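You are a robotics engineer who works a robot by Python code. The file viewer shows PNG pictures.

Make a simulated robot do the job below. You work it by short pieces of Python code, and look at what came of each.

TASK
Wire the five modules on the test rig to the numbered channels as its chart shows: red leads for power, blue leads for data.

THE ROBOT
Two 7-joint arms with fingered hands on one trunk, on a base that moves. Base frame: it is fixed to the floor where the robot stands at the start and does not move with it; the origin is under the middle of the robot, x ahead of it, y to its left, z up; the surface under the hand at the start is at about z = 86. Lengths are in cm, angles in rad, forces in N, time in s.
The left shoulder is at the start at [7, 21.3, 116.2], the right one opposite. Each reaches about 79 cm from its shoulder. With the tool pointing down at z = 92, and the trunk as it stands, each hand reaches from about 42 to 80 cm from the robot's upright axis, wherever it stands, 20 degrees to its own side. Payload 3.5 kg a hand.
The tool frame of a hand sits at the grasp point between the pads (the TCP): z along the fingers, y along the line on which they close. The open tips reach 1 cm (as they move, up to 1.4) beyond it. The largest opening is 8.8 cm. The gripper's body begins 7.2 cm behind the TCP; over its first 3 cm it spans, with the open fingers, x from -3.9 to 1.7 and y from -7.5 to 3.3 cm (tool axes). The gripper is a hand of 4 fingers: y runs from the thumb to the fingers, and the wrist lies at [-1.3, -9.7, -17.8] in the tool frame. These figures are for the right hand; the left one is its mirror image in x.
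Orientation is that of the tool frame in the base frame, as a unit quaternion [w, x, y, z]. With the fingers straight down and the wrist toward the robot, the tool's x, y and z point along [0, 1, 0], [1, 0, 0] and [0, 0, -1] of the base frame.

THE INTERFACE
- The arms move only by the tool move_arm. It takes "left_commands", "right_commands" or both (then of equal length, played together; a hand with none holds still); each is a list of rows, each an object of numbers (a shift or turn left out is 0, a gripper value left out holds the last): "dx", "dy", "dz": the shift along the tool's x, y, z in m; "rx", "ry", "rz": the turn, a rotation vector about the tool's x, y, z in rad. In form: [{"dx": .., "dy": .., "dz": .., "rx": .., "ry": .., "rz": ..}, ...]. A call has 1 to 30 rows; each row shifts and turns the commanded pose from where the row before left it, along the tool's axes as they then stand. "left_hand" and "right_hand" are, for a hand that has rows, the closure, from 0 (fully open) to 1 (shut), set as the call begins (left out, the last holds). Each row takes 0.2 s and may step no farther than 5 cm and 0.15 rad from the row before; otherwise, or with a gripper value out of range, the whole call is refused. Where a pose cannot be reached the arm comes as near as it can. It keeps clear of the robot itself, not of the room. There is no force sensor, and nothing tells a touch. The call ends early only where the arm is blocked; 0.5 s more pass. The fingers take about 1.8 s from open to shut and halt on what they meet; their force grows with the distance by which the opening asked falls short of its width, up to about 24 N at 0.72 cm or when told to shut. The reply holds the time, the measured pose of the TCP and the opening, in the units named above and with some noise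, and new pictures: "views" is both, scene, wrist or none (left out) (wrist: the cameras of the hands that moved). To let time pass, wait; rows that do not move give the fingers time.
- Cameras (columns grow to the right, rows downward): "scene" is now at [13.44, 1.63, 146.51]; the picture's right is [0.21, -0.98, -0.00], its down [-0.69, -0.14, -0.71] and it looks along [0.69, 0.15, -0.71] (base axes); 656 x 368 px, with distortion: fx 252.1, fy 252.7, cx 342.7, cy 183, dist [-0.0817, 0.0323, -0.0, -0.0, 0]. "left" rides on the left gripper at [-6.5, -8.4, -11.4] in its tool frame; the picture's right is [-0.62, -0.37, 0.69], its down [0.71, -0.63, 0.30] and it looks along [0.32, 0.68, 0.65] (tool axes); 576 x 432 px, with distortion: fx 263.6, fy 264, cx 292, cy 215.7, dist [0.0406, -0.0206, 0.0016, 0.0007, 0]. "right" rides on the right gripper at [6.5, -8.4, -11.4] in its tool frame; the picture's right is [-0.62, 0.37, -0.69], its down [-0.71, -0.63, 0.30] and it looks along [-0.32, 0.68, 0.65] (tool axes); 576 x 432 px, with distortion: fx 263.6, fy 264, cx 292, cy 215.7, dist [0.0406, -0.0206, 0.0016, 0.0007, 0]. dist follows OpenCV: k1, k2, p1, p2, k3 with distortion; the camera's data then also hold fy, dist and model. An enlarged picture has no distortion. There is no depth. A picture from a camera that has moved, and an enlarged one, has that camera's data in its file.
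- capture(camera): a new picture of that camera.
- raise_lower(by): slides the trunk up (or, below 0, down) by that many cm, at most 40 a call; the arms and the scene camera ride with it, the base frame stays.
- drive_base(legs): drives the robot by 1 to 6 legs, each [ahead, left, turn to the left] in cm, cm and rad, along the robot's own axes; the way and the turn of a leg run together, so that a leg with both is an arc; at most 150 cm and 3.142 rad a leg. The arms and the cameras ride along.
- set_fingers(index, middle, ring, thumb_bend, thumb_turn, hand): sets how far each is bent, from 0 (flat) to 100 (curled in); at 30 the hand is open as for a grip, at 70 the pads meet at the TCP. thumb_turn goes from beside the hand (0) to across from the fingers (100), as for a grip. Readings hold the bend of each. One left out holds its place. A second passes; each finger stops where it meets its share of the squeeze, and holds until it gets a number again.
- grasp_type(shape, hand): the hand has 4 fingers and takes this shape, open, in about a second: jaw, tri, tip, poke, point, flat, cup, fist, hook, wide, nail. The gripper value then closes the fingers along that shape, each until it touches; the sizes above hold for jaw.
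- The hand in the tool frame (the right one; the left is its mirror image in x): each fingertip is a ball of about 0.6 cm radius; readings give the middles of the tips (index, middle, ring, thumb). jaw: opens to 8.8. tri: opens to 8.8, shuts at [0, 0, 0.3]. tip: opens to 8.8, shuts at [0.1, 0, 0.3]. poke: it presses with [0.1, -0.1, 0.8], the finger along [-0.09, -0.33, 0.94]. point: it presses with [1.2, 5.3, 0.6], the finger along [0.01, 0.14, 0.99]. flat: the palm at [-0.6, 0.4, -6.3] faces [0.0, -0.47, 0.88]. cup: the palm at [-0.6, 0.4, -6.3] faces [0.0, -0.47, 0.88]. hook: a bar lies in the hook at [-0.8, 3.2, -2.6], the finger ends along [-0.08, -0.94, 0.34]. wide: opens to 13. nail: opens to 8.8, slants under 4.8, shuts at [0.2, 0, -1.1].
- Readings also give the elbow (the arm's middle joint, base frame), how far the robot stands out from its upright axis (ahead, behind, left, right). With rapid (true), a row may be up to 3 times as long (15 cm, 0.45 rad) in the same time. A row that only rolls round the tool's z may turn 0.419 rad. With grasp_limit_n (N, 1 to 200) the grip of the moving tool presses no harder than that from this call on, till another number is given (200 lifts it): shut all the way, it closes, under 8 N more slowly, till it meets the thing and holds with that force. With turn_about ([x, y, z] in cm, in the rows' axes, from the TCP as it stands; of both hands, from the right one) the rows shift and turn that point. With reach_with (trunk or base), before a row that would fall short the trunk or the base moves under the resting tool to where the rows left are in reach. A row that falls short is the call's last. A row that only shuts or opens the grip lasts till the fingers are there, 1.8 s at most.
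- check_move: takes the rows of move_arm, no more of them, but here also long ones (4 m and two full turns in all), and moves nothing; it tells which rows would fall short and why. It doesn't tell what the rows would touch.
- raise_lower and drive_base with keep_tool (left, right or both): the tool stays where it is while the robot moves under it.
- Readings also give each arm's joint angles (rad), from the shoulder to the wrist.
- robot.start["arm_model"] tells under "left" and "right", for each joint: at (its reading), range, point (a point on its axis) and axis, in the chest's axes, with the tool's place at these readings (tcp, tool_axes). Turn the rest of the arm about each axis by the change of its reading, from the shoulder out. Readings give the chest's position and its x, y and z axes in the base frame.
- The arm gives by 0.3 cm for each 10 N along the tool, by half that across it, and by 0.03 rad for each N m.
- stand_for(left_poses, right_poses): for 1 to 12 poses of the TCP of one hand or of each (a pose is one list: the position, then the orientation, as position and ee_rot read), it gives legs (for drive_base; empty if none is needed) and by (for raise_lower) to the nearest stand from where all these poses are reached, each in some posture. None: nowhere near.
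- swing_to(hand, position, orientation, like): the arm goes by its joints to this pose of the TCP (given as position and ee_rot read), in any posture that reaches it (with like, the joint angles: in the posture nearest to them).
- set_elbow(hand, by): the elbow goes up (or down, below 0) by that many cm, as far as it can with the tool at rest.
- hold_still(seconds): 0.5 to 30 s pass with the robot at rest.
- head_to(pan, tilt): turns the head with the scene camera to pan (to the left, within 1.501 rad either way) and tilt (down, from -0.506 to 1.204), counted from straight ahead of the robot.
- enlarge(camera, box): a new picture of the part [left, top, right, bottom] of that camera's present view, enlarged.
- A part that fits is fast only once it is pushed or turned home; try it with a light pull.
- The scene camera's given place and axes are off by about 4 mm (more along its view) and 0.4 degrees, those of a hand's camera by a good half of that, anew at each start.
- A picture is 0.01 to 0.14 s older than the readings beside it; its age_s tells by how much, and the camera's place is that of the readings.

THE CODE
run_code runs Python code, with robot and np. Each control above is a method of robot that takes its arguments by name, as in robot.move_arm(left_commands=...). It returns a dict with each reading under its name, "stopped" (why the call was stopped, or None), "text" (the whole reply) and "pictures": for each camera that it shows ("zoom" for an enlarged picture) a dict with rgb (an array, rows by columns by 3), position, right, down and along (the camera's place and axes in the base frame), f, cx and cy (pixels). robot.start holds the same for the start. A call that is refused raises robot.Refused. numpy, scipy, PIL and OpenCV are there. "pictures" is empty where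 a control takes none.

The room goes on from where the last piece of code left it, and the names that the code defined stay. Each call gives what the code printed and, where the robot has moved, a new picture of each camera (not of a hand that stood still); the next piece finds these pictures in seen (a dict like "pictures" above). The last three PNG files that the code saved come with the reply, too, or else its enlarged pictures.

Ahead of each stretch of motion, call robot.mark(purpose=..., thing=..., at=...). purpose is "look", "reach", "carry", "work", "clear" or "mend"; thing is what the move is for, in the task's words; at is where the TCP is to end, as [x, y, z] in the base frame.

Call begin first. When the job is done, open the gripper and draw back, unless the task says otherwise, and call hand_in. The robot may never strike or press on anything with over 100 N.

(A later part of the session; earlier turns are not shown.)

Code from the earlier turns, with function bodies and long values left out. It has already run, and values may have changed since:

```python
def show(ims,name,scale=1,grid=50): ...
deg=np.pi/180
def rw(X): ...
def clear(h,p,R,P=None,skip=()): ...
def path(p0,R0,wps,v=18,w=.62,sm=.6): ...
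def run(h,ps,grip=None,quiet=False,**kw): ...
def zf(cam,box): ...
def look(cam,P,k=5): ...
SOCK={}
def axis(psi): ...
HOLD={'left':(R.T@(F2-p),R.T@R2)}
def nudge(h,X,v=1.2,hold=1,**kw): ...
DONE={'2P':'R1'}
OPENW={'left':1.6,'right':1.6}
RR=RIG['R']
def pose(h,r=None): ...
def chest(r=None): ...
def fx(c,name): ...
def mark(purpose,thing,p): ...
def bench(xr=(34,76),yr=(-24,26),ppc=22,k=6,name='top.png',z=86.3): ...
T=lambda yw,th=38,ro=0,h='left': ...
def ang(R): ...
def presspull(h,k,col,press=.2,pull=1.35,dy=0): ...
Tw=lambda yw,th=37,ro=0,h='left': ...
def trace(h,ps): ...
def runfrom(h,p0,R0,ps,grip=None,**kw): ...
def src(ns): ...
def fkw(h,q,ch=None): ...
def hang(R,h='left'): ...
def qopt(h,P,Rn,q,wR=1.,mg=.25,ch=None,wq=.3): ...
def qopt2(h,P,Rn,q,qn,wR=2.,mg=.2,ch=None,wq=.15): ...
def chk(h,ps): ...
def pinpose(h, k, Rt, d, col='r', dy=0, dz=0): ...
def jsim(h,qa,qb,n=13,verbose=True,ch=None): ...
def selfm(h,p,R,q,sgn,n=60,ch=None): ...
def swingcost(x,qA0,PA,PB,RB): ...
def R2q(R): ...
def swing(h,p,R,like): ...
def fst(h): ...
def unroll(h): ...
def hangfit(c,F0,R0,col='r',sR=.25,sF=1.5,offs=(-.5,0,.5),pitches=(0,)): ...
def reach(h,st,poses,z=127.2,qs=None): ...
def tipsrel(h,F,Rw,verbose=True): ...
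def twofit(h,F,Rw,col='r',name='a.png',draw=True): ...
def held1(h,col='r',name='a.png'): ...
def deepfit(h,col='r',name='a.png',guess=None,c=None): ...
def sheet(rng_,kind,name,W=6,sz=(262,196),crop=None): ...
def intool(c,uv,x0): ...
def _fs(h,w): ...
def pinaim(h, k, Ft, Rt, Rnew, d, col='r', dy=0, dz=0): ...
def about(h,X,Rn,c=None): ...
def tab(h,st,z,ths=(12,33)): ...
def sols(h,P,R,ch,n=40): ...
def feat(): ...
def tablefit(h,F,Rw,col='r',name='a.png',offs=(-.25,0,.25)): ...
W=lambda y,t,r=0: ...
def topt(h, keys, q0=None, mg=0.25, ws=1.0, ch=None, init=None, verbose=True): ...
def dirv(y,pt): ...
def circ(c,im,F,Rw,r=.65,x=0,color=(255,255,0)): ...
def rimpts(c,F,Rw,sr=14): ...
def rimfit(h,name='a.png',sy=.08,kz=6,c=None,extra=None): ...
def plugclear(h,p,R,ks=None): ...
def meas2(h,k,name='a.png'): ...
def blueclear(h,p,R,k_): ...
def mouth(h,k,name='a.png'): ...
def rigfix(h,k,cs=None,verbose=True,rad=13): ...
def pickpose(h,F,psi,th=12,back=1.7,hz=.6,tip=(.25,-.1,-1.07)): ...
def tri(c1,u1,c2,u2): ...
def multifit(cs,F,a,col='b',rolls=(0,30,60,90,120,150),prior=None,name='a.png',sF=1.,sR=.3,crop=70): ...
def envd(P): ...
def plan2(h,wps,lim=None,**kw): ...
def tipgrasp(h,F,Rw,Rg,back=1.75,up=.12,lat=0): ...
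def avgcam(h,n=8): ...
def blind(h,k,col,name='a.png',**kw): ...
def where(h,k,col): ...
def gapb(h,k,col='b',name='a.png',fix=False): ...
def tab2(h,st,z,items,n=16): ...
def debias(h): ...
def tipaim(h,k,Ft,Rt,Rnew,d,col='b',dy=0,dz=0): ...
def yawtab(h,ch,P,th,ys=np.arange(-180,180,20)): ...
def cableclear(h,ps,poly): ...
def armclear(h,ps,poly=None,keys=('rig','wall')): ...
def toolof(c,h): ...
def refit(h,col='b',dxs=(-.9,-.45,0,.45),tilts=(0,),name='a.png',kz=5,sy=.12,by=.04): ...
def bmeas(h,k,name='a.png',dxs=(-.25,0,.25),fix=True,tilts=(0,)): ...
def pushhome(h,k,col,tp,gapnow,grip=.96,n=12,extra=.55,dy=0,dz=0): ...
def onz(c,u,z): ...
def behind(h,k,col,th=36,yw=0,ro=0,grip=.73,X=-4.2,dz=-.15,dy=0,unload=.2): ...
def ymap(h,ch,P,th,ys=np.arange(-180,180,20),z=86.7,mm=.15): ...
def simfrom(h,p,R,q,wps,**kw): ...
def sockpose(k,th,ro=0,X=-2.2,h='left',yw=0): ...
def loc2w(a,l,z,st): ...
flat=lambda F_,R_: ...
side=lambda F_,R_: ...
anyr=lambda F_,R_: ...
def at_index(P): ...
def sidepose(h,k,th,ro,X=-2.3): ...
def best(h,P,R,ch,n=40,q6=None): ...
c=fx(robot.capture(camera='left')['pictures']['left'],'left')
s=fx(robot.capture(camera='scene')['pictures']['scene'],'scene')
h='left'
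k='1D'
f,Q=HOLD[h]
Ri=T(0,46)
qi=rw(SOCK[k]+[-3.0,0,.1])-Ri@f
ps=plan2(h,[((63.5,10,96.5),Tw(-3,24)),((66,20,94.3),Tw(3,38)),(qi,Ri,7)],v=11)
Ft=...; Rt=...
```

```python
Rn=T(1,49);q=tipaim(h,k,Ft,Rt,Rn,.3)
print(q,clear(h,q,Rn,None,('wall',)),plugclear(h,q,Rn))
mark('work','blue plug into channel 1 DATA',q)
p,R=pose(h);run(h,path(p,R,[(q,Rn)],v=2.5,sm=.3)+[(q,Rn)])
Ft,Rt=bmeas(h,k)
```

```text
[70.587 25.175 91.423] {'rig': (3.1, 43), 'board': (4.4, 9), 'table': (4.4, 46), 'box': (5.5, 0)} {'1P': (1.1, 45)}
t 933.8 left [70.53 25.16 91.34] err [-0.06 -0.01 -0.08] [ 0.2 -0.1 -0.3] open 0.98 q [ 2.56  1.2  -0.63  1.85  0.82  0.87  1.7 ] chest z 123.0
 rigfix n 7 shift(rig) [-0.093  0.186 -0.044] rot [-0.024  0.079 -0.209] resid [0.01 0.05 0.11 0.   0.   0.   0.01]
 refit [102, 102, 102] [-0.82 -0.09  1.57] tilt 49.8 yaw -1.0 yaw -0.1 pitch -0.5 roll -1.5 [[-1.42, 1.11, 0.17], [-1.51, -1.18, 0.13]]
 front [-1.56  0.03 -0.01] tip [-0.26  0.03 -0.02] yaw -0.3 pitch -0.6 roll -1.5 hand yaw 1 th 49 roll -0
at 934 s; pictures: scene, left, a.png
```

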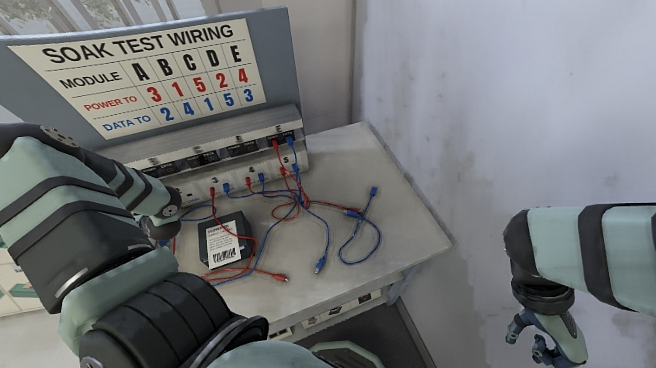

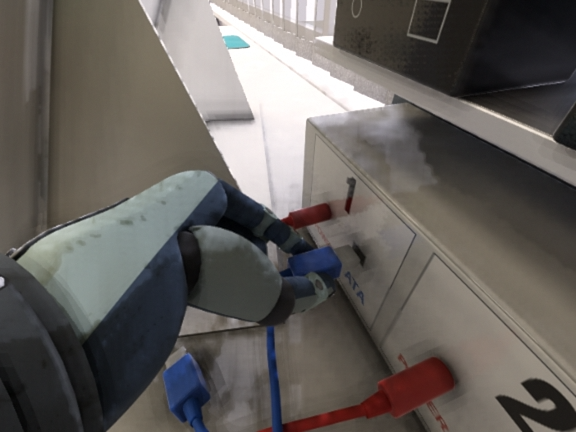

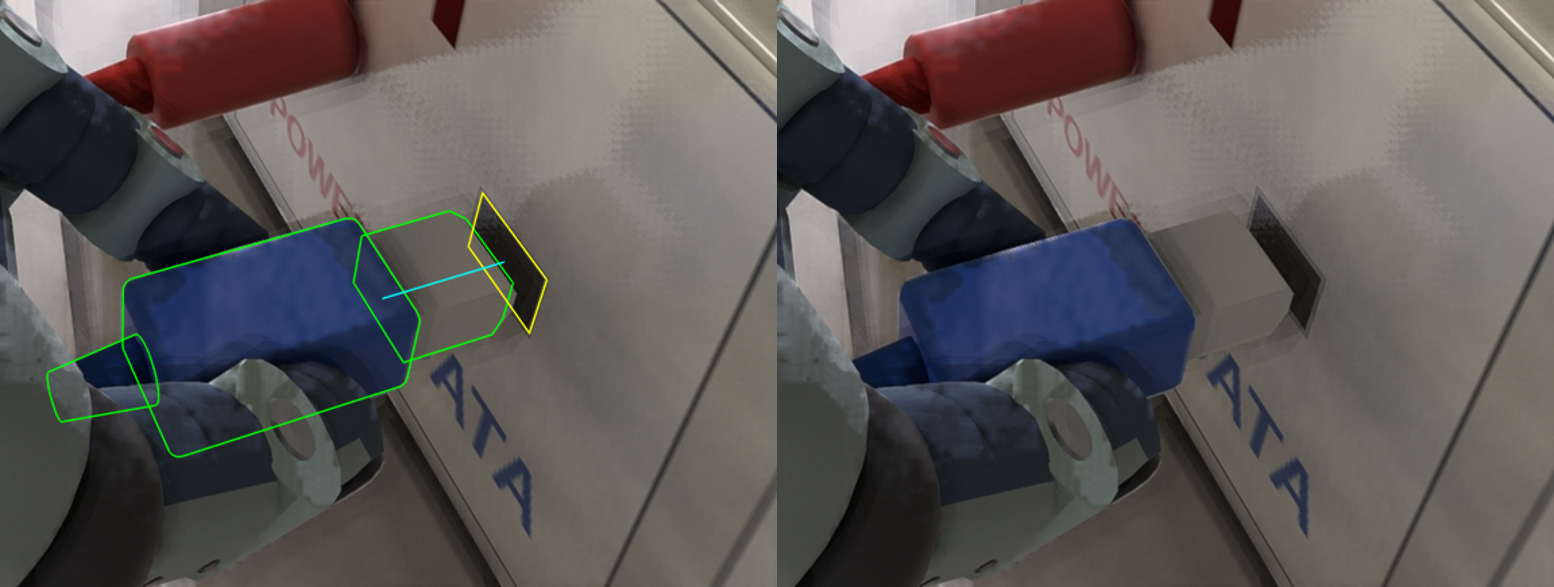

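```python
p,R=pose(h);q=p+RR@[1.25,-.02,0.0]
run(h,path(p,R,[(q,R)],v=1.3,sm=.2)+[(q,R)],grip=1.0,grasp_limit_n=14);fst(h)
F,Rw,tp=gapb(h,k,'b',fix=True)
```

```text
t 935.4 left [71.59 25.24 91.36] err [-0.19 -0.03  0.02] [0.  0.3 0.1] open 0.97 q [ 2.55  1.2  -0.6   1.8   0.8   0.84  1.65] chest z 122.99
 open 0.97 tips [[-0.04, 1.01, 0.29], [0.07, -1.2, 0.16]] dist 2.22 bend [65.0, 100.0, 100.0, 65.0, 100.0] t 935.4
 GAP 0.55 [ 0.15 -0.17] yaw -0.1 pitch -3.0 roll -0.8 edges 92 tips [[-1.8, 1.05, 0.15], [-1.94, -1.16, 0.16]] mid [-1.87 -0.05  0.15] open 0.97 hand yaw 1 th 49 roll -0 camX -6.5
at 936 s; pictures: scene, left, a.png
```

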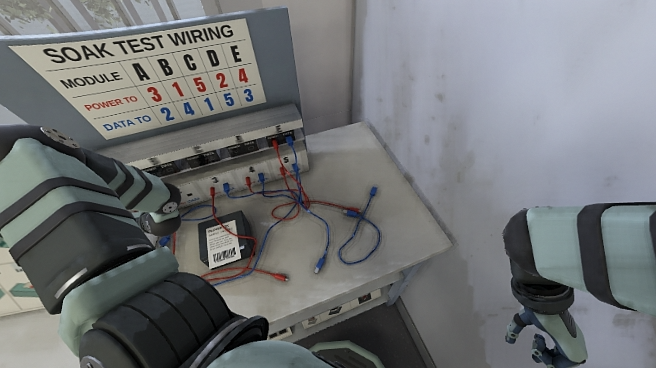

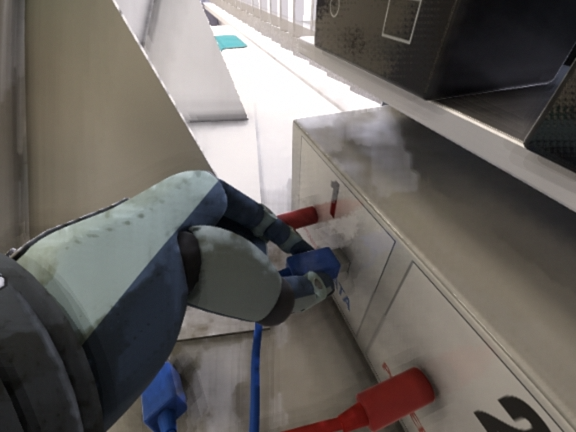

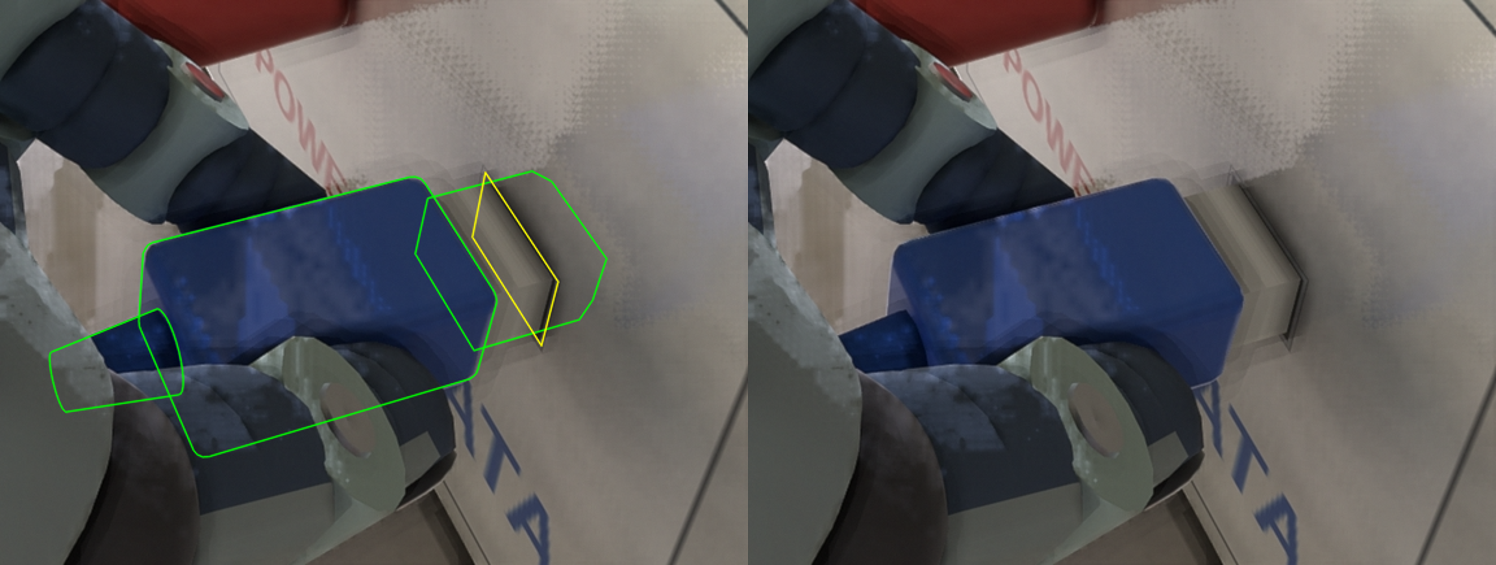

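```python
F,Rw,tp=behind(h,k,'b',th=38)
```

```text
{'rig': (4.2, 36), 'board': (3.8, 11), 'table': (4.6, 46), 'box': (6.4, 22)} {'1P': (1.8, 40)}
t 937.4 left [69.43 25.04 91.16] err [ 0.28 -0.01  0.08] [-0.2 -0.2  0.4] open 2.54 q [ 2.58  1.1  -0.69  1.87  0.74  0.67  1.56] chest z 123.06
 open 2.54 tips [[-0.02, 1.78, 0.3], [0.07, -1.91, 0.17]] dist 3.69 bend [59.0, 93.0, 95.0, 58.0, 100.0] t 937.4
 GAP 0.56 [ 0.15 -0.17] yaw -1.5 pitch -2.1 roll -1.2 edges 160 tips [[-4.04, 1.8, -0.1], [-4.2, -1.89, -0.08]] mid [-4.12 -0.04 -0.09] open 2.54 hand yaw -0 th 38 roll 0 camX -6.6
at 937 s; pictures: scene, left, a.png
```

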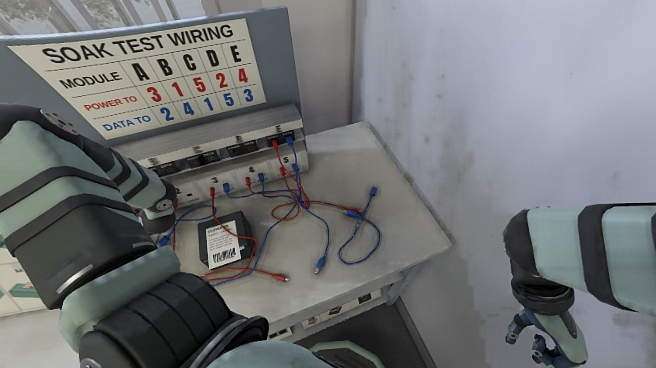

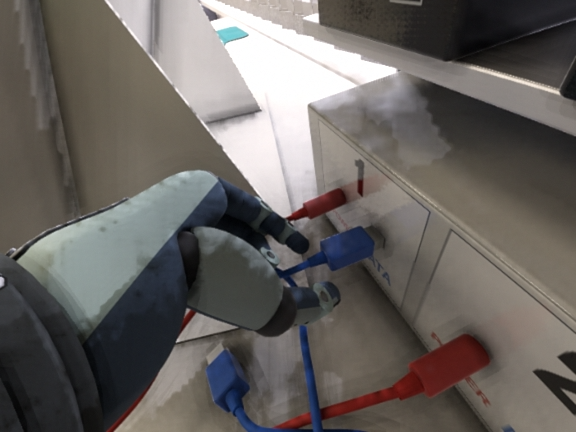

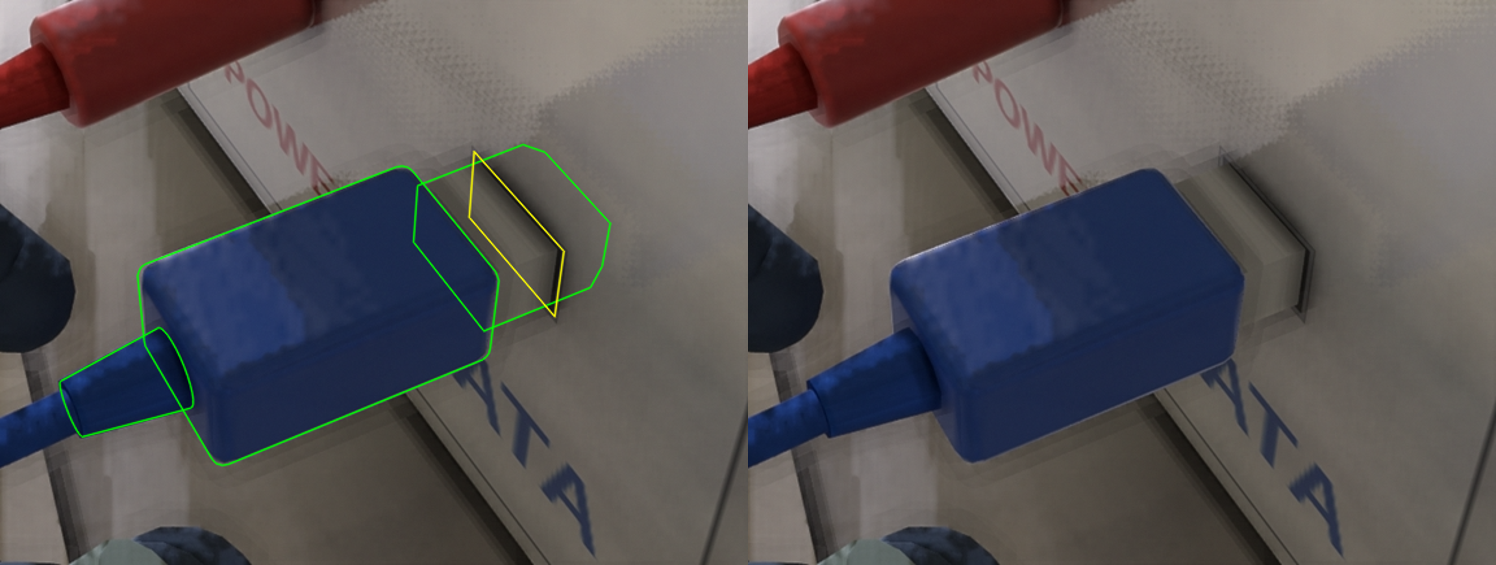

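```python
F,Rw,tp=pushhome(h,k,'b',tp,.56,dy=.05)
```

```text
t 941.7 left [70.14 25.38 91.02] err [-0.7   0.15 -0.14] [-0.   0.5 -0.3] open 0.37 q [ 2.57  1.11 -0.66  1.82  0.74  0.63  1.53] chest z 123.02
 open 0.37 tips [[-0.06, 0.46, 0.18], [0.14, -0.45, 0.01]] dist 0.95 bend [71.0, 97.0, 98.0, 68.0, 100.0] t 941.7
 GAP 0.22 [ 0.2  -0.14] yaw -3.8 pitch -5.1 roll -0.6 edges 149 tips [[-3.46, 0.83, -0.16], [-3.72, -0.08, -0.15]] mid [-3.59  0.38 -0.15] open 0.37 hand yaw 0 th 38 roll 0 camX -5.6
at 942 s; pictures: scene, left, a.png
```

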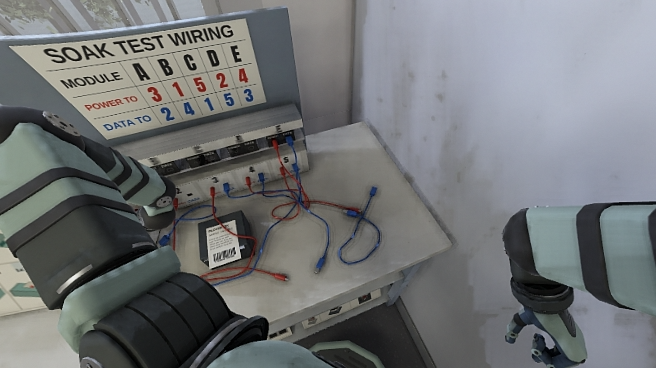

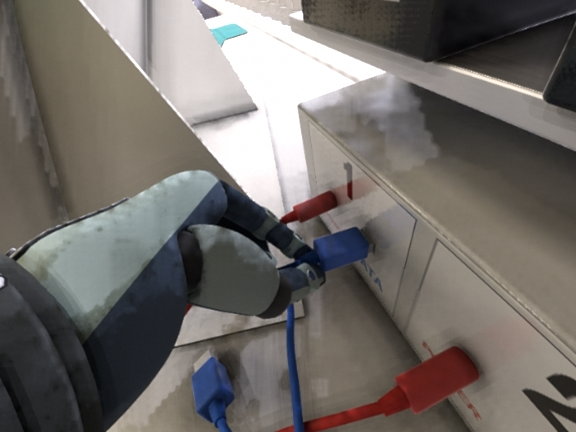

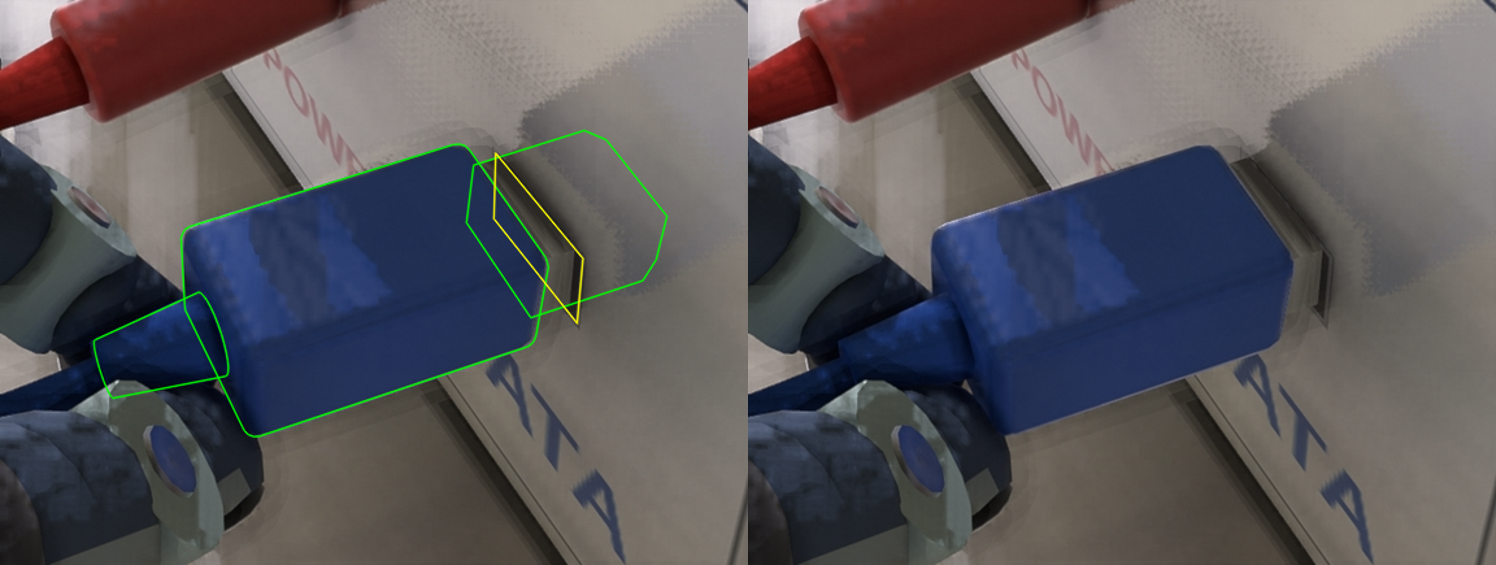

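```python
nudge(h,[0.1,-.4,-.2],v=.8);fst(h);F,Rw,tp=gapb(h,k,'b',fix=True)
```

```text
t 943.4 left [70.2  24.96 90.76] err [-0.08 -0.03 -0.06] [ 0.1  0.  -0.1] open 0.03 q [ 2.56  1.12 -0.64  1.82  0.76  0.64  1.53] chest z 123.03
 open 0.03 tips [[-0.08, 0.63, 0.43], [0.17, -0.7, 0.2]] dist 1.37 bend [67.0, 94.0, 96.0, 69.0, 100.0] t 943.4
 GAP 0.10 [ 0.11 -0.14] yaw 1.1 pitch -2.5 roll 0.1 edges 153 tips [[-3.26, 0.44, -0.61], [-3.59, -0.89, -0.58]] mid [-3.42 -0.23 -0.6 ] open 0.03 hand yaw 0 th 38 roll 0 camX -5.6
at 943 s; pictures: scene, left, a.png
```

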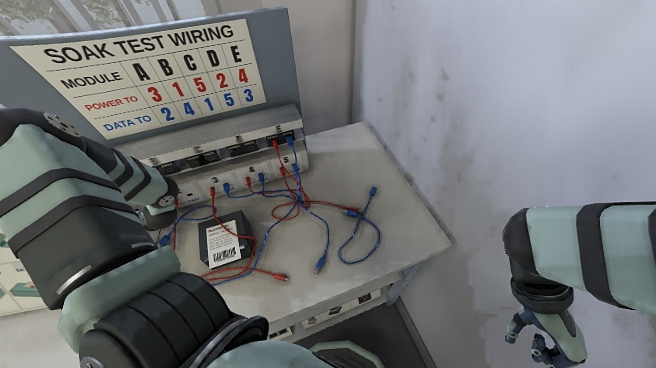

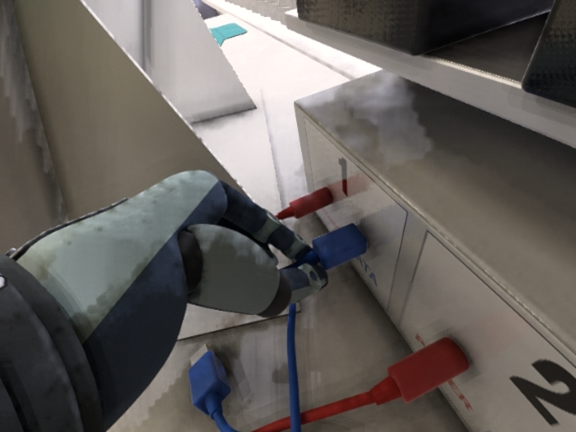

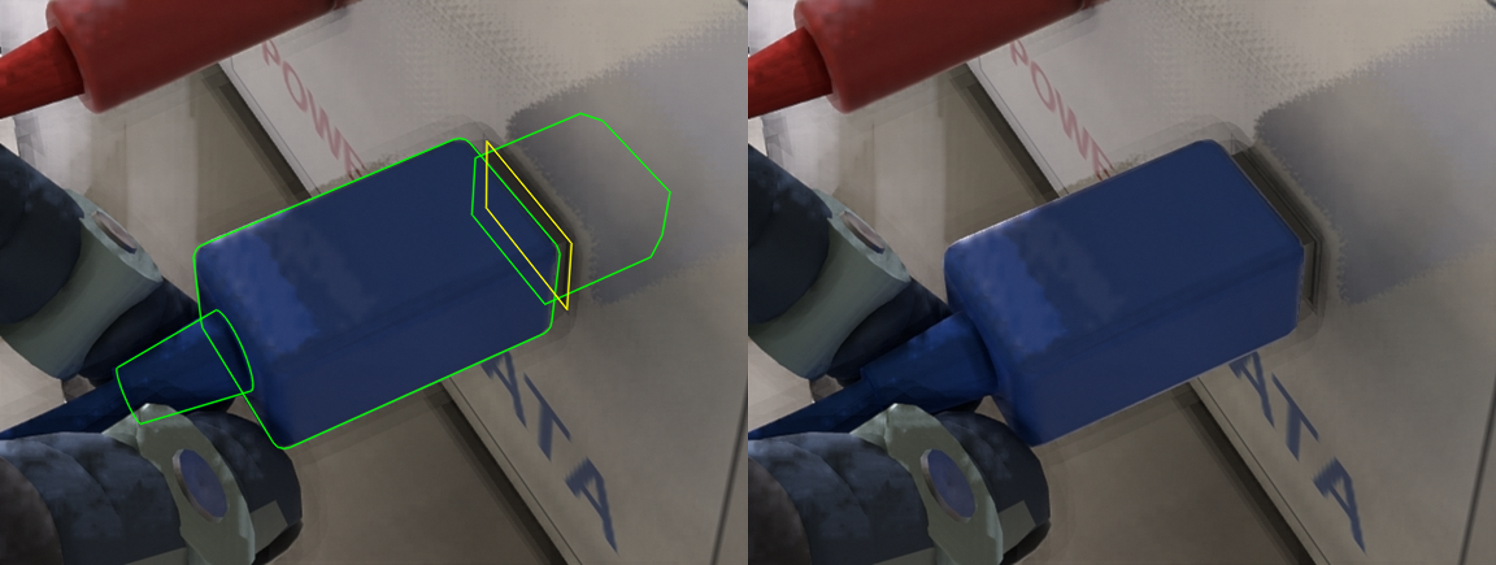

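```python
nudge(h,[0.35,.1,.1],v=.8);fst(h);F,Rw,tp=gapb(h,k,'b',fix=True)
```

```text
t 944.5 left [70.43 25.14 90.83] err [-0.11  0.05 -0.03] [-0.2  0.1 -0.1] open 0.03 q [ 2.56  1.12 -0.64  1.8   0.76  0.62  1.52] chest z 123.04
 open 0.03 tips [[-0.08, 0.63, 0.43], [0.17, -0.7, 0.2]] dist 1.37 bend [67.0, 94.0, 96.0, 69.0, 100.0] t 944.5
 GAP -0.10 [ 0.17 -0.22] yaw 0.1 pitch -2.5 roll 0.2 edges 148 tips [[-3.02, 0.78, -0.63], [-3.35, -0.55, -0.61]] mid [-3.19  0.12 -0.62] open 0.03 hand yaw 0 th 38 roll 0 camX -5.3
at 945 s; pictures: scene, a.png
```

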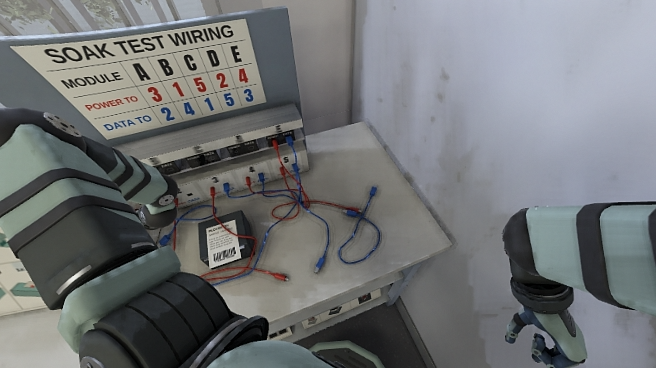

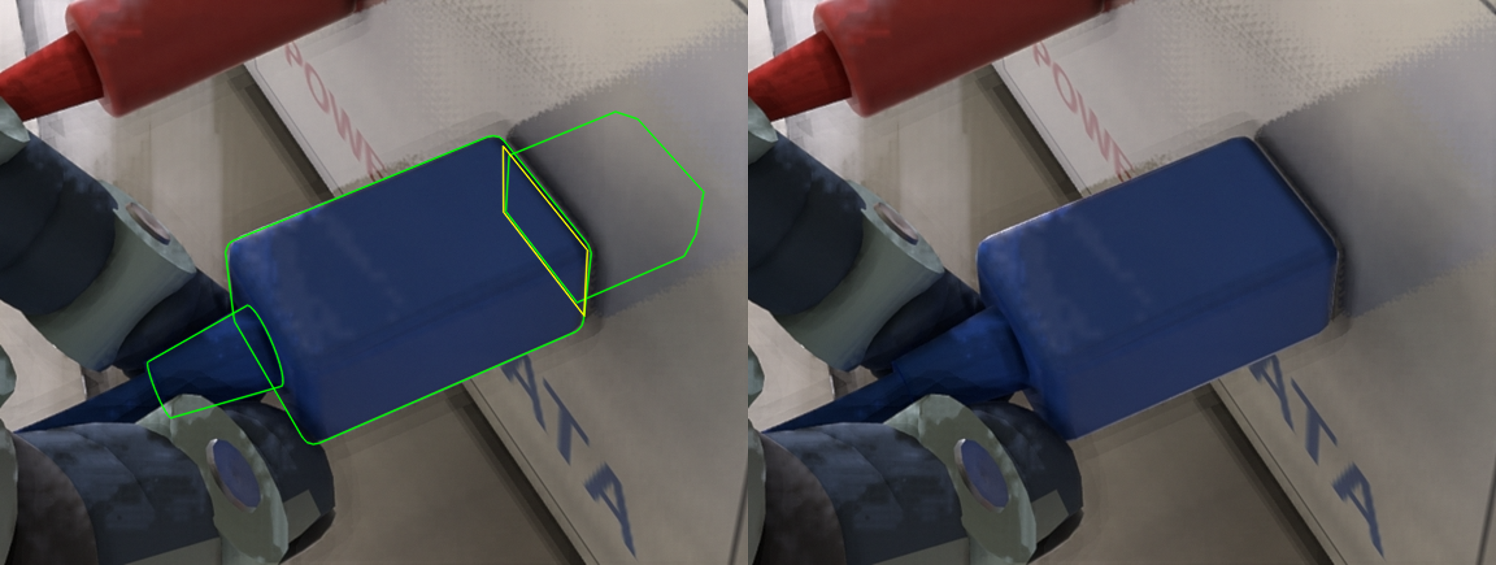

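```python
F,Rw,x=presspull(h,k,'b',press=.1,pull=1.7);fst(h)
c=fx(robot.capture(camera='left')['pictures']['left'],'left');s=look('scene',[[66,21,87]],6)
show([c,s],'b.png',scale=1.3)
```

```text
t 946.4 left [69.74 24.88 91.03] err [ 0.9 -0.1  0.2] [ 0.3 -0.7  0.4] open 0.35 q [ 2.57  1.11 -0.66  1.86  0.75  0.66  1.56] chest z 123.12
 GAP -0.05 [ 0.06 -0.07] yaw 0.3 pitch 0.6 roll -1.5 edges 138 tips [[-3.64, 0.84, -0.34], [-3.83, -0.78, -0.18]] mid [-3.73  0.03 -0.26] open 0.35
 open 0.35 tips [[-0.06, 0.95, 0.43], [-0.02, -0.67, 0.19]] dist 1.64 bend [66.0, 93.0, 95.0, 68.0, 100.0] t 946.4
at 946 s; pictures: scene, left, a.png, b.png
```

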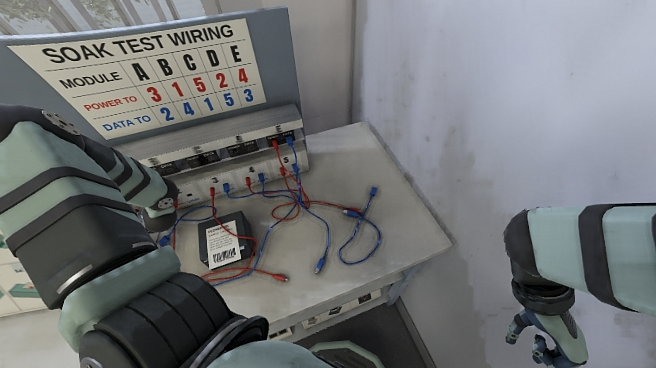

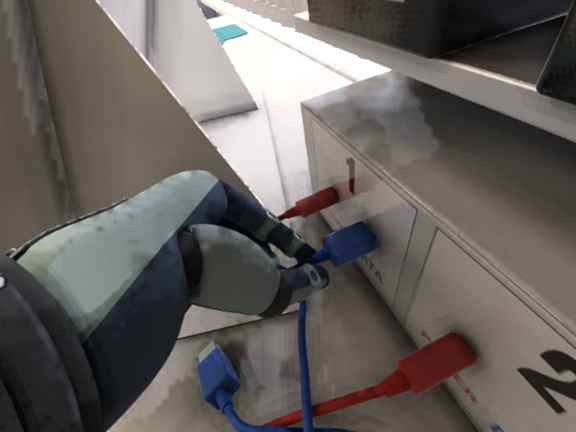

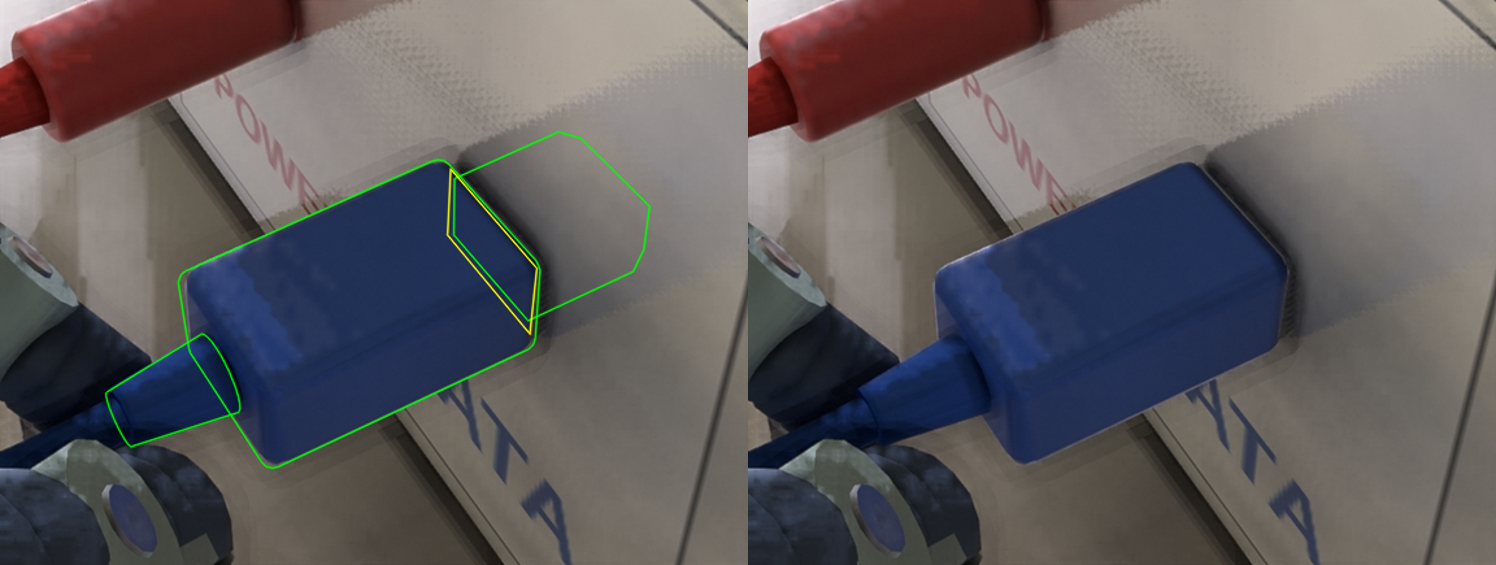

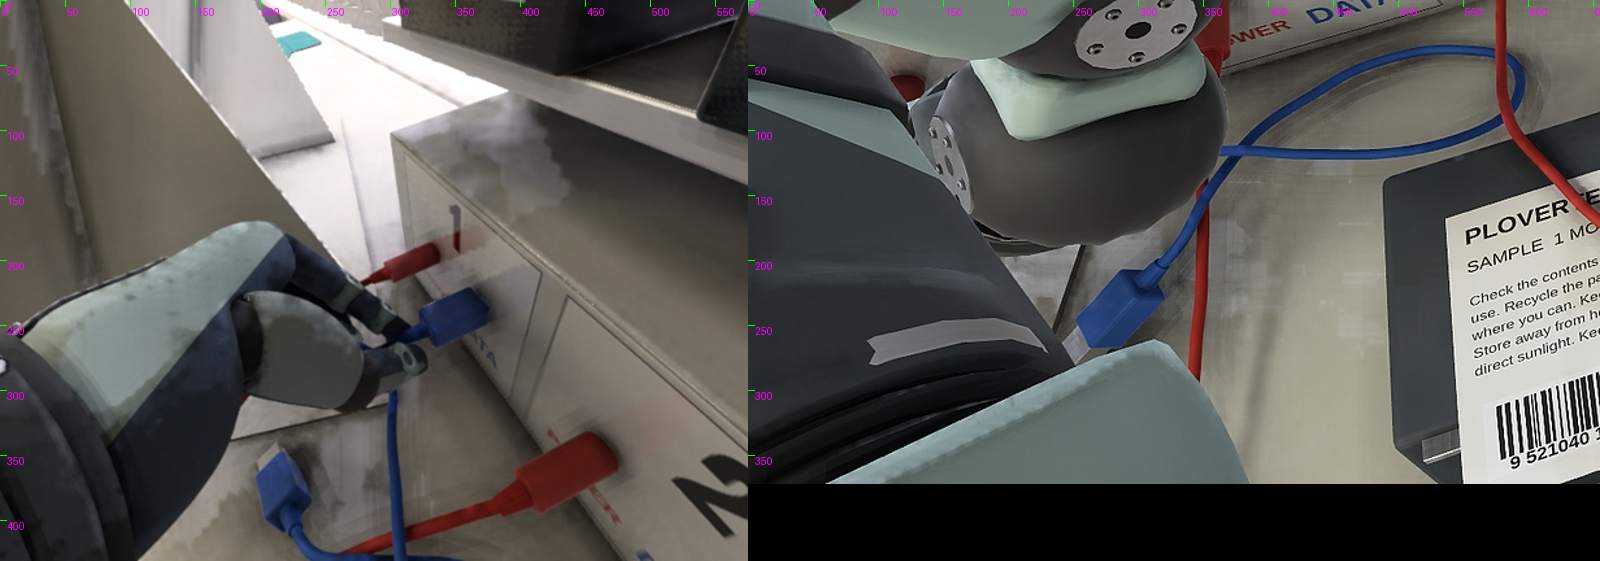

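```python
DONE['1D']='B4'
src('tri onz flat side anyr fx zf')
cl=zf('left',[160,320,290,420]);cs_=look('scene',[[65,21,87]],8)
show([cl,cs_],'b.png',scale=1.3)
```

```text
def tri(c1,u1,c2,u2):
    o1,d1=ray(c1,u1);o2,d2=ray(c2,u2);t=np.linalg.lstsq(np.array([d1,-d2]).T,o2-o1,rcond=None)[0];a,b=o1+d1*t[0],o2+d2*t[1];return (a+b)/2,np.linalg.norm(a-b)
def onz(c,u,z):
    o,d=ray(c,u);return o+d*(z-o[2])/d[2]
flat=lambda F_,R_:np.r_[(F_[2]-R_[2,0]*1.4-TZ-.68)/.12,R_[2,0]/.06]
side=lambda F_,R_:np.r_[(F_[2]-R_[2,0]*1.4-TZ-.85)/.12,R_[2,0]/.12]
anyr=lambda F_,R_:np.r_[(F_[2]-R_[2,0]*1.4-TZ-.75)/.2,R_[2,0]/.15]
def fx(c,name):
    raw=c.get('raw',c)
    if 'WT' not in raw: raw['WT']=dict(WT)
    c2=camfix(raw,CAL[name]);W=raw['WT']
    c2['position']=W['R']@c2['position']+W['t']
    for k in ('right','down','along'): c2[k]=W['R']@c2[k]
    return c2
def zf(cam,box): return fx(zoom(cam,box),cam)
at 946 s; pictures: b.png
```

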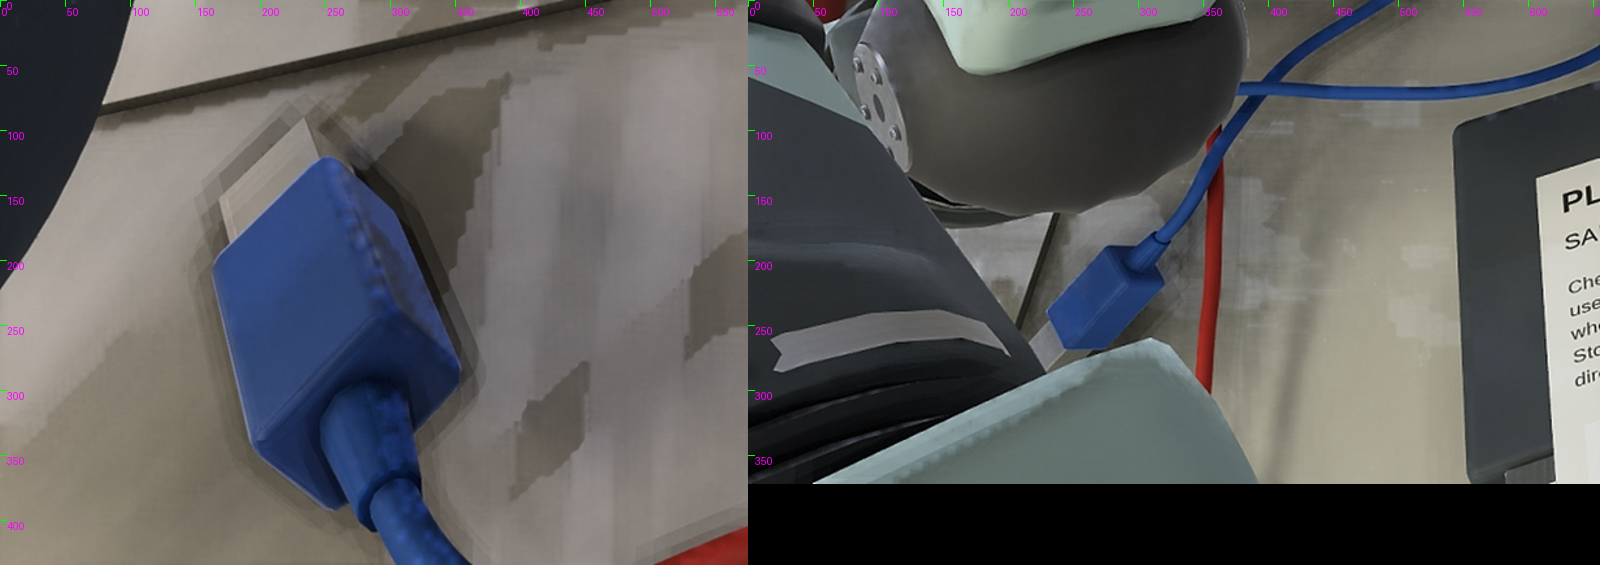

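```python
Pt,e=tri(cl,(300,395),cs_,(317,185));print(Pt,e)
Pn=onz(cl,(215,160),86.6);print(Pn)
a=Pn-Pt;a/=np.linalg.norm(a)
F,Rw=multifit([cl,cs_],Pt+a*4.0,a,name='a.png')
print(F,Rw.round(2))
```

```text
[63.666 20.196 88.965] 0.24205426034167657
[62.083 23.81  86.6  ]
  158 [62.52 23.21 87.14] yaw 113 pitch -31 roll -5
  156 [62.52 23.22 87.12] yaw 113 pitch -31 roll -6
  111 [62.49 23.23 87.04] yaw 113 pitch -32 roll 65
[62.523 23.213 87.145] [[-0.33 -0.9  -0.28]
 [ 0.79 -0.43  0.43]
 [-0.51 -0.08  0.86]]
at 946 s; pictures: a.png
```

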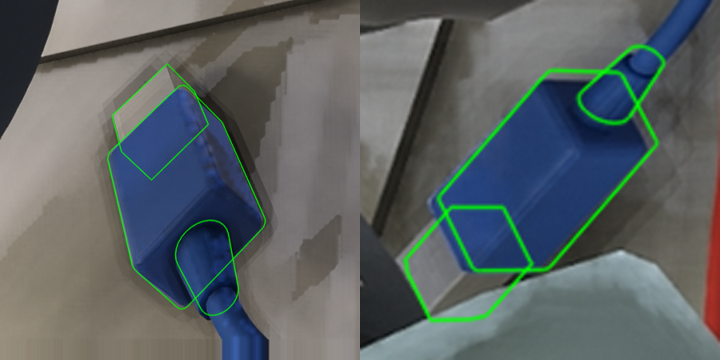

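```python
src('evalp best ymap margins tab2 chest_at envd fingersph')
FB4,RB4=F,Rw
for hh in ('left','right'):
  for th in (-5,5,15,25,35):
    Rg=Tw(113,th,0,hh);q_=FB4-RB4[:,0]*1.5-Rg@np.array([0,0,.3])
    print(hh,th,clear(hh,q_,Rg,None,('wall',)),plugclear(hh,q_,Rg))
print('2D with CD, CP plugged')
for th in (30,38,46,52):
  for X in (-3.3,-2):
    Rg=T(0,th);q_=rw(SOCK['2D']+[X,0,0])-Rg@np.array([0,0,.3])
    print(th,X,plugclear('left',q_,Rg,['CD','CP','BD','BP','2P','3P']),clear('left',q_,Rg,None,('wall',)))
```

```text
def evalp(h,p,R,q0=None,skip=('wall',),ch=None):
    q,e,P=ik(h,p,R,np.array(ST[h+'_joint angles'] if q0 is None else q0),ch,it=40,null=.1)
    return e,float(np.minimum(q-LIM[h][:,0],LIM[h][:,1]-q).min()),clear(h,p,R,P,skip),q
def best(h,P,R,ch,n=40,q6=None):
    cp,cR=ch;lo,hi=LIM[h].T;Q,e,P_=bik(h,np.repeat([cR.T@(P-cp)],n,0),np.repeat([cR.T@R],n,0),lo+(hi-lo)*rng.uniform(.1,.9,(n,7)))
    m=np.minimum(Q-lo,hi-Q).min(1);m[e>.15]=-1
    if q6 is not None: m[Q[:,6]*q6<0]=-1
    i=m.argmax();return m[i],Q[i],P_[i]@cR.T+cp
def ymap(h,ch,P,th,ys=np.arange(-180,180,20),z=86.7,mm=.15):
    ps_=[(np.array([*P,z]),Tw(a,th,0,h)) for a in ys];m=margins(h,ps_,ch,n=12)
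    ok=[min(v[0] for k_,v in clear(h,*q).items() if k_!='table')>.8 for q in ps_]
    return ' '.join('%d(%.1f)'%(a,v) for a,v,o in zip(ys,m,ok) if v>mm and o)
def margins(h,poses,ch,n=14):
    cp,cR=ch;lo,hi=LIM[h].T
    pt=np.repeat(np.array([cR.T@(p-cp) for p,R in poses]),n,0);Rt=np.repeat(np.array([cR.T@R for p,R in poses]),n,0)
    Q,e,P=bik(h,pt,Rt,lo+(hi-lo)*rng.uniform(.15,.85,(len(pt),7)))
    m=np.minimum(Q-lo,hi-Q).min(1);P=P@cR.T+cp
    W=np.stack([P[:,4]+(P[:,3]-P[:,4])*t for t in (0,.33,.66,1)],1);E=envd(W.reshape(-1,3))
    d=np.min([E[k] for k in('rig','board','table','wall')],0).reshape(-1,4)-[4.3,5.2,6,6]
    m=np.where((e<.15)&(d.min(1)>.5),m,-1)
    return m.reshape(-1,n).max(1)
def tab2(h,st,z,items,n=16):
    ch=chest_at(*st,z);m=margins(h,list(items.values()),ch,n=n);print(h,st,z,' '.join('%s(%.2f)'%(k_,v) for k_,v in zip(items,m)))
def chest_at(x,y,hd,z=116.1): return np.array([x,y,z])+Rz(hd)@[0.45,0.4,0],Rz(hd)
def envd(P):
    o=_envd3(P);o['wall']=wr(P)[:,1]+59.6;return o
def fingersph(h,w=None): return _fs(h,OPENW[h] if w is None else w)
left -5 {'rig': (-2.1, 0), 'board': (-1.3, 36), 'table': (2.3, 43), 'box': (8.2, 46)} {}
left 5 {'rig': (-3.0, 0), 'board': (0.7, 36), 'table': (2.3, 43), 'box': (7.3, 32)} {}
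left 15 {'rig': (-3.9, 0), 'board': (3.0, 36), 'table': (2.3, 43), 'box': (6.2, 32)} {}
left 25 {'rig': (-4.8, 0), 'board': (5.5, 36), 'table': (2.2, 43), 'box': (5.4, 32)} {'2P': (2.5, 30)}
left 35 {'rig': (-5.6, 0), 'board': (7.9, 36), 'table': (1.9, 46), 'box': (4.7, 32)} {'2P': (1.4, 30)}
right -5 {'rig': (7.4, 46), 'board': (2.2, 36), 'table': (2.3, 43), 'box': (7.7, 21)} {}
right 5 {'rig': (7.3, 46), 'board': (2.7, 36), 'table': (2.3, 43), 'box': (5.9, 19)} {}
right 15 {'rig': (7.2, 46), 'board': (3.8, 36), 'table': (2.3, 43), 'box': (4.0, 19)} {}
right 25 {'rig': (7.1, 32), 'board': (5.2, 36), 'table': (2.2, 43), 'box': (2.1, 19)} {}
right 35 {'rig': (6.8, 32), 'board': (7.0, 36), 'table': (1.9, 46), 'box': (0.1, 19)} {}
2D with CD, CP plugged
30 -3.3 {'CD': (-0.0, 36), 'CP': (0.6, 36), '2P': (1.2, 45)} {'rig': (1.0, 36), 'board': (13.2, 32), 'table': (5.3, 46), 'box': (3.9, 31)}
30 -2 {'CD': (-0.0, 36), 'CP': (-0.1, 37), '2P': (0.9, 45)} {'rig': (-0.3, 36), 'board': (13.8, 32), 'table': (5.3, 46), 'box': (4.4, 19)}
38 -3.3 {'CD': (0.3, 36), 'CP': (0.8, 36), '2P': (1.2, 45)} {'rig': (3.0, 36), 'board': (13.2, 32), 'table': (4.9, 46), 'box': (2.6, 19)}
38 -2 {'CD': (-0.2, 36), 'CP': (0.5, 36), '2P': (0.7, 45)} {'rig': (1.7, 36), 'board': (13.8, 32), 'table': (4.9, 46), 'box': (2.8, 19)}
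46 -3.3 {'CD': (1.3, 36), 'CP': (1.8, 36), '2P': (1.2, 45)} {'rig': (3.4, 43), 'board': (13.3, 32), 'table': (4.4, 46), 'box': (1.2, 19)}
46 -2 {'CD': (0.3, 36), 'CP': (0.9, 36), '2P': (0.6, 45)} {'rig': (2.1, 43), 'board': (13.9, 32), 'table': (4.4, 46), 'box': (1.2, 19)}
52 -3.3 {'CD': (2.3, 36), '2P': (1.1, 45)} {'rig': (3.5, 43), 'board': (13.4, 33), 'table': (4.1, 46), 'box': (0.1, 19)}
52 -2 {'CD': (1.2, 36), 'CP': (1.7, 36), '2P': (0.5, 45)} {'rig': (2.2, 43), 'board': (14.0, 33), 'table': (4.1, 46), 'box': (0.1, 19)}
at 946 s; pictures: none, as the robot has not moved
```

```python
cs=bench((36,80),(-50,-6),ppc=22,name='top.png')
c5=look('scene',[[64,-41,86.6]],8)
F5,R5_=multifit([c5],np.array([64.5,-41.5,86.65]),axis(-38*deg),prior=flat,name='a.png')
```

```text
52 [ 64.84 -41.87  86.69] yaw -38 pitch 0 roll -1
  42 [ 64.86 -41.82  86.71] yaw -36 pitch 1 roll 12
  40 [ 64.74 -41.8   86.75] yaw -39 pitch 3 roll 70
at 946 s; pictures: top.png, a.png
```

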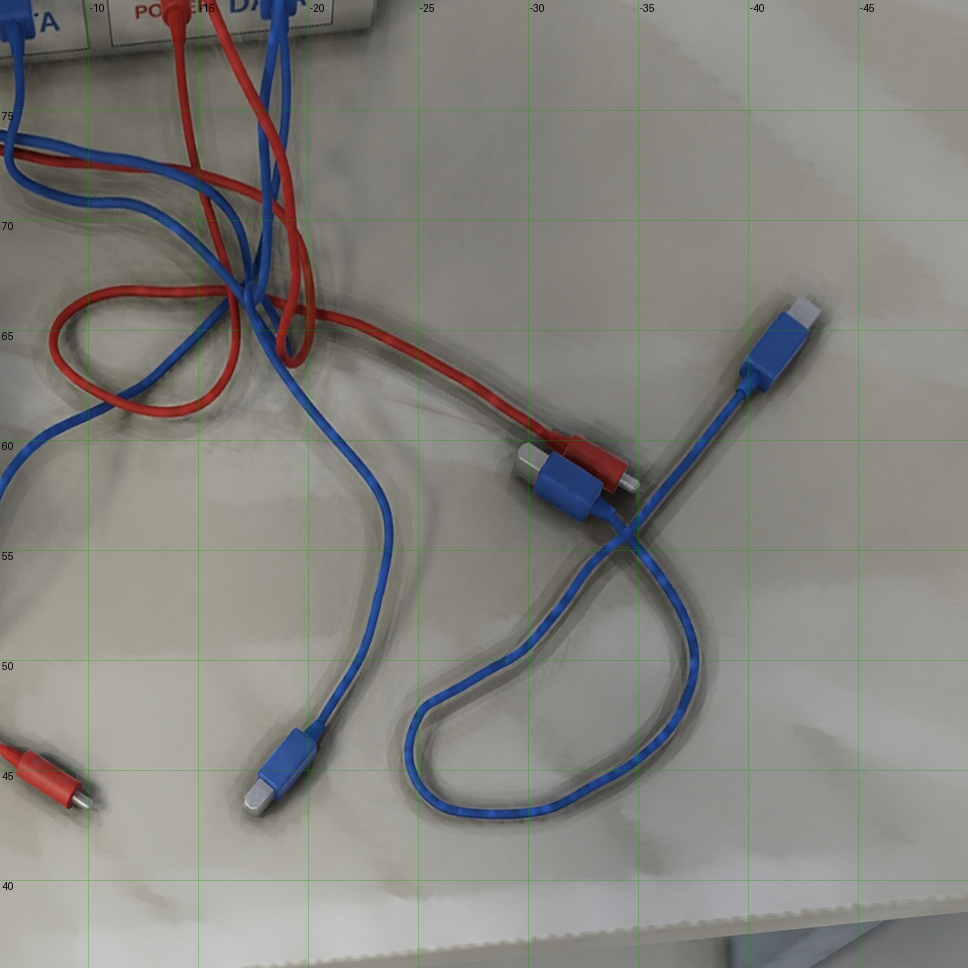

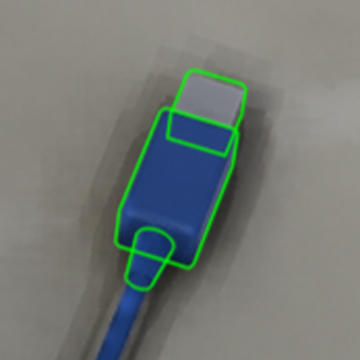

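```python
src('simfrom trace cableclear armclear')
Rg=Tw(-38,36);qg=F5-R5_[:,0]*1.6+[0,0,.05]-Rg@np.array([0,0,.25])
for th in (28,32,36,40):
    print(th,[ (yw,round(best('left',qg,Tw(yw,th),chest())[0],2)) for yw in (-38,-41,-44)])
p,R=pose(h)
wps=[(p+RR@[-2.2,0,2.5],R,6),((64.5,19,99.5),Tw(3,26)),((62,2,103),Tw(-12,10)),((61,-16,103),Tw(-28,12)),((62.5,-33,98),Tw(-37,27)),(qg+[-.6,.4,4.5],Rg,10)]
OPENW[h]=3.7
ps=plan2(h,wps,v=20)
```

```text
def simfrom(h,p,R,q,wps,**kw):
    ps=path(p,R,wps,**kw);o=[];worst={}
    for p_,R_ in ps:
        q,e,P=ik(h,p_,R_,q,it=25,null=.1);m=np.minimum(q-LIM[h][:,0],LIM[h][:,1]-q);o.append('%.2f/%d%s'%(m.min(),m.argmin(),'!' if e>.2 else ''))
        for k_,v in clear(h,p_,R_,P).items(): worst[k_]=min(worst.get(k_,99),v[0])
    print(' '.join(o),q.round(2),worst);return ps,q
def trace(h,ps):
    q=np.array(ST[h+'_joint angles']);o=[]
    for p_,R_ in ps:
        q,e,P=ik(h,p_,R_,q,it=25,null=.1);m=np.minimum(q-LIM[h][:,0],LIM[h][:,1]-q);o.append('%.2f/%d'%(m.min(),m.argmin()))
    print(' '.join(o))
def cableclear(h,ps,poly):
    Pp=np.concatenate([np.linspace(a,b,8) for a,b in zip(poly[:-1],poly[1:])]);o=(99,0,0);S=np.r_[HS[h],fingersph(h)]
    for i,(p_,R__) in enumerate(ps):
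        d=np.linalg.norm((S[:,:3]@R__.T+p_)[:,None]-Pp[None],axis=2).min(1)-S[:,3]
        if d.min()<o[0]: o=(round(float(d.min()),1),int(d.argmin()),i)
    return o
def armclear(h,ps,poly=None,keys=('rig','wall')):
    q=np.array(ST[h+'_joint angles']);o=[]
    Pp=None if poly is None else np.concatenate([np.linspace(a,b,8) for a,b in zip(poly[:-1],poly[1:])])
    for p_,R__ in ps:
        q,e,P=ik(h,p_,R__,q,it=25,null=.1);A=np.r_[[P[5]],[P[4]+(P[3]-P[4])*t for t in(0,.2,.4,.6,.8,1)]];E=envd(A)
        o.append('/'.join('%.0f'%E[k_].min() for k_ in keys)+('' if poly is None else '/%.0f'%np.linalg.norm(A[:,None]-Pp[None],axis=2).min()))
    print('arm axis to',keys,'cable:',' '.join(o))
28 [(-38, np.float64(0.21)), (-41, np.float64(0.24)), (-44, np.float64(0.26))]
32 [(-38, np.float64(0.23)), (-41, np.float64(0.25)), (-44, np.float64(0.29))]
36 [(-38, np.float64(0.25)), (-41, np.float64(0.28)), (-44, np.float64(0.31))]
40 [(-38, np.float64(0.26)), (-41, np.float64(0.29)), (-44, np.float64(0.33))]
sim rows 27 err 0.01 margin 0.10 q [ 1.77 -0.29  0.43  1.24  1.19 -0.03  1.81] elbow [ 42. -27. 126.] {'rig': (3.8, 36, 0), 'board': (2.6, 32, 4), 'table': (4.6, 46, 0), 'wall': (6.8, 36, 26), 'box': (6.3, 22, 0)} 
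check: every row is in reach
at 946 s; pictures: scene
```

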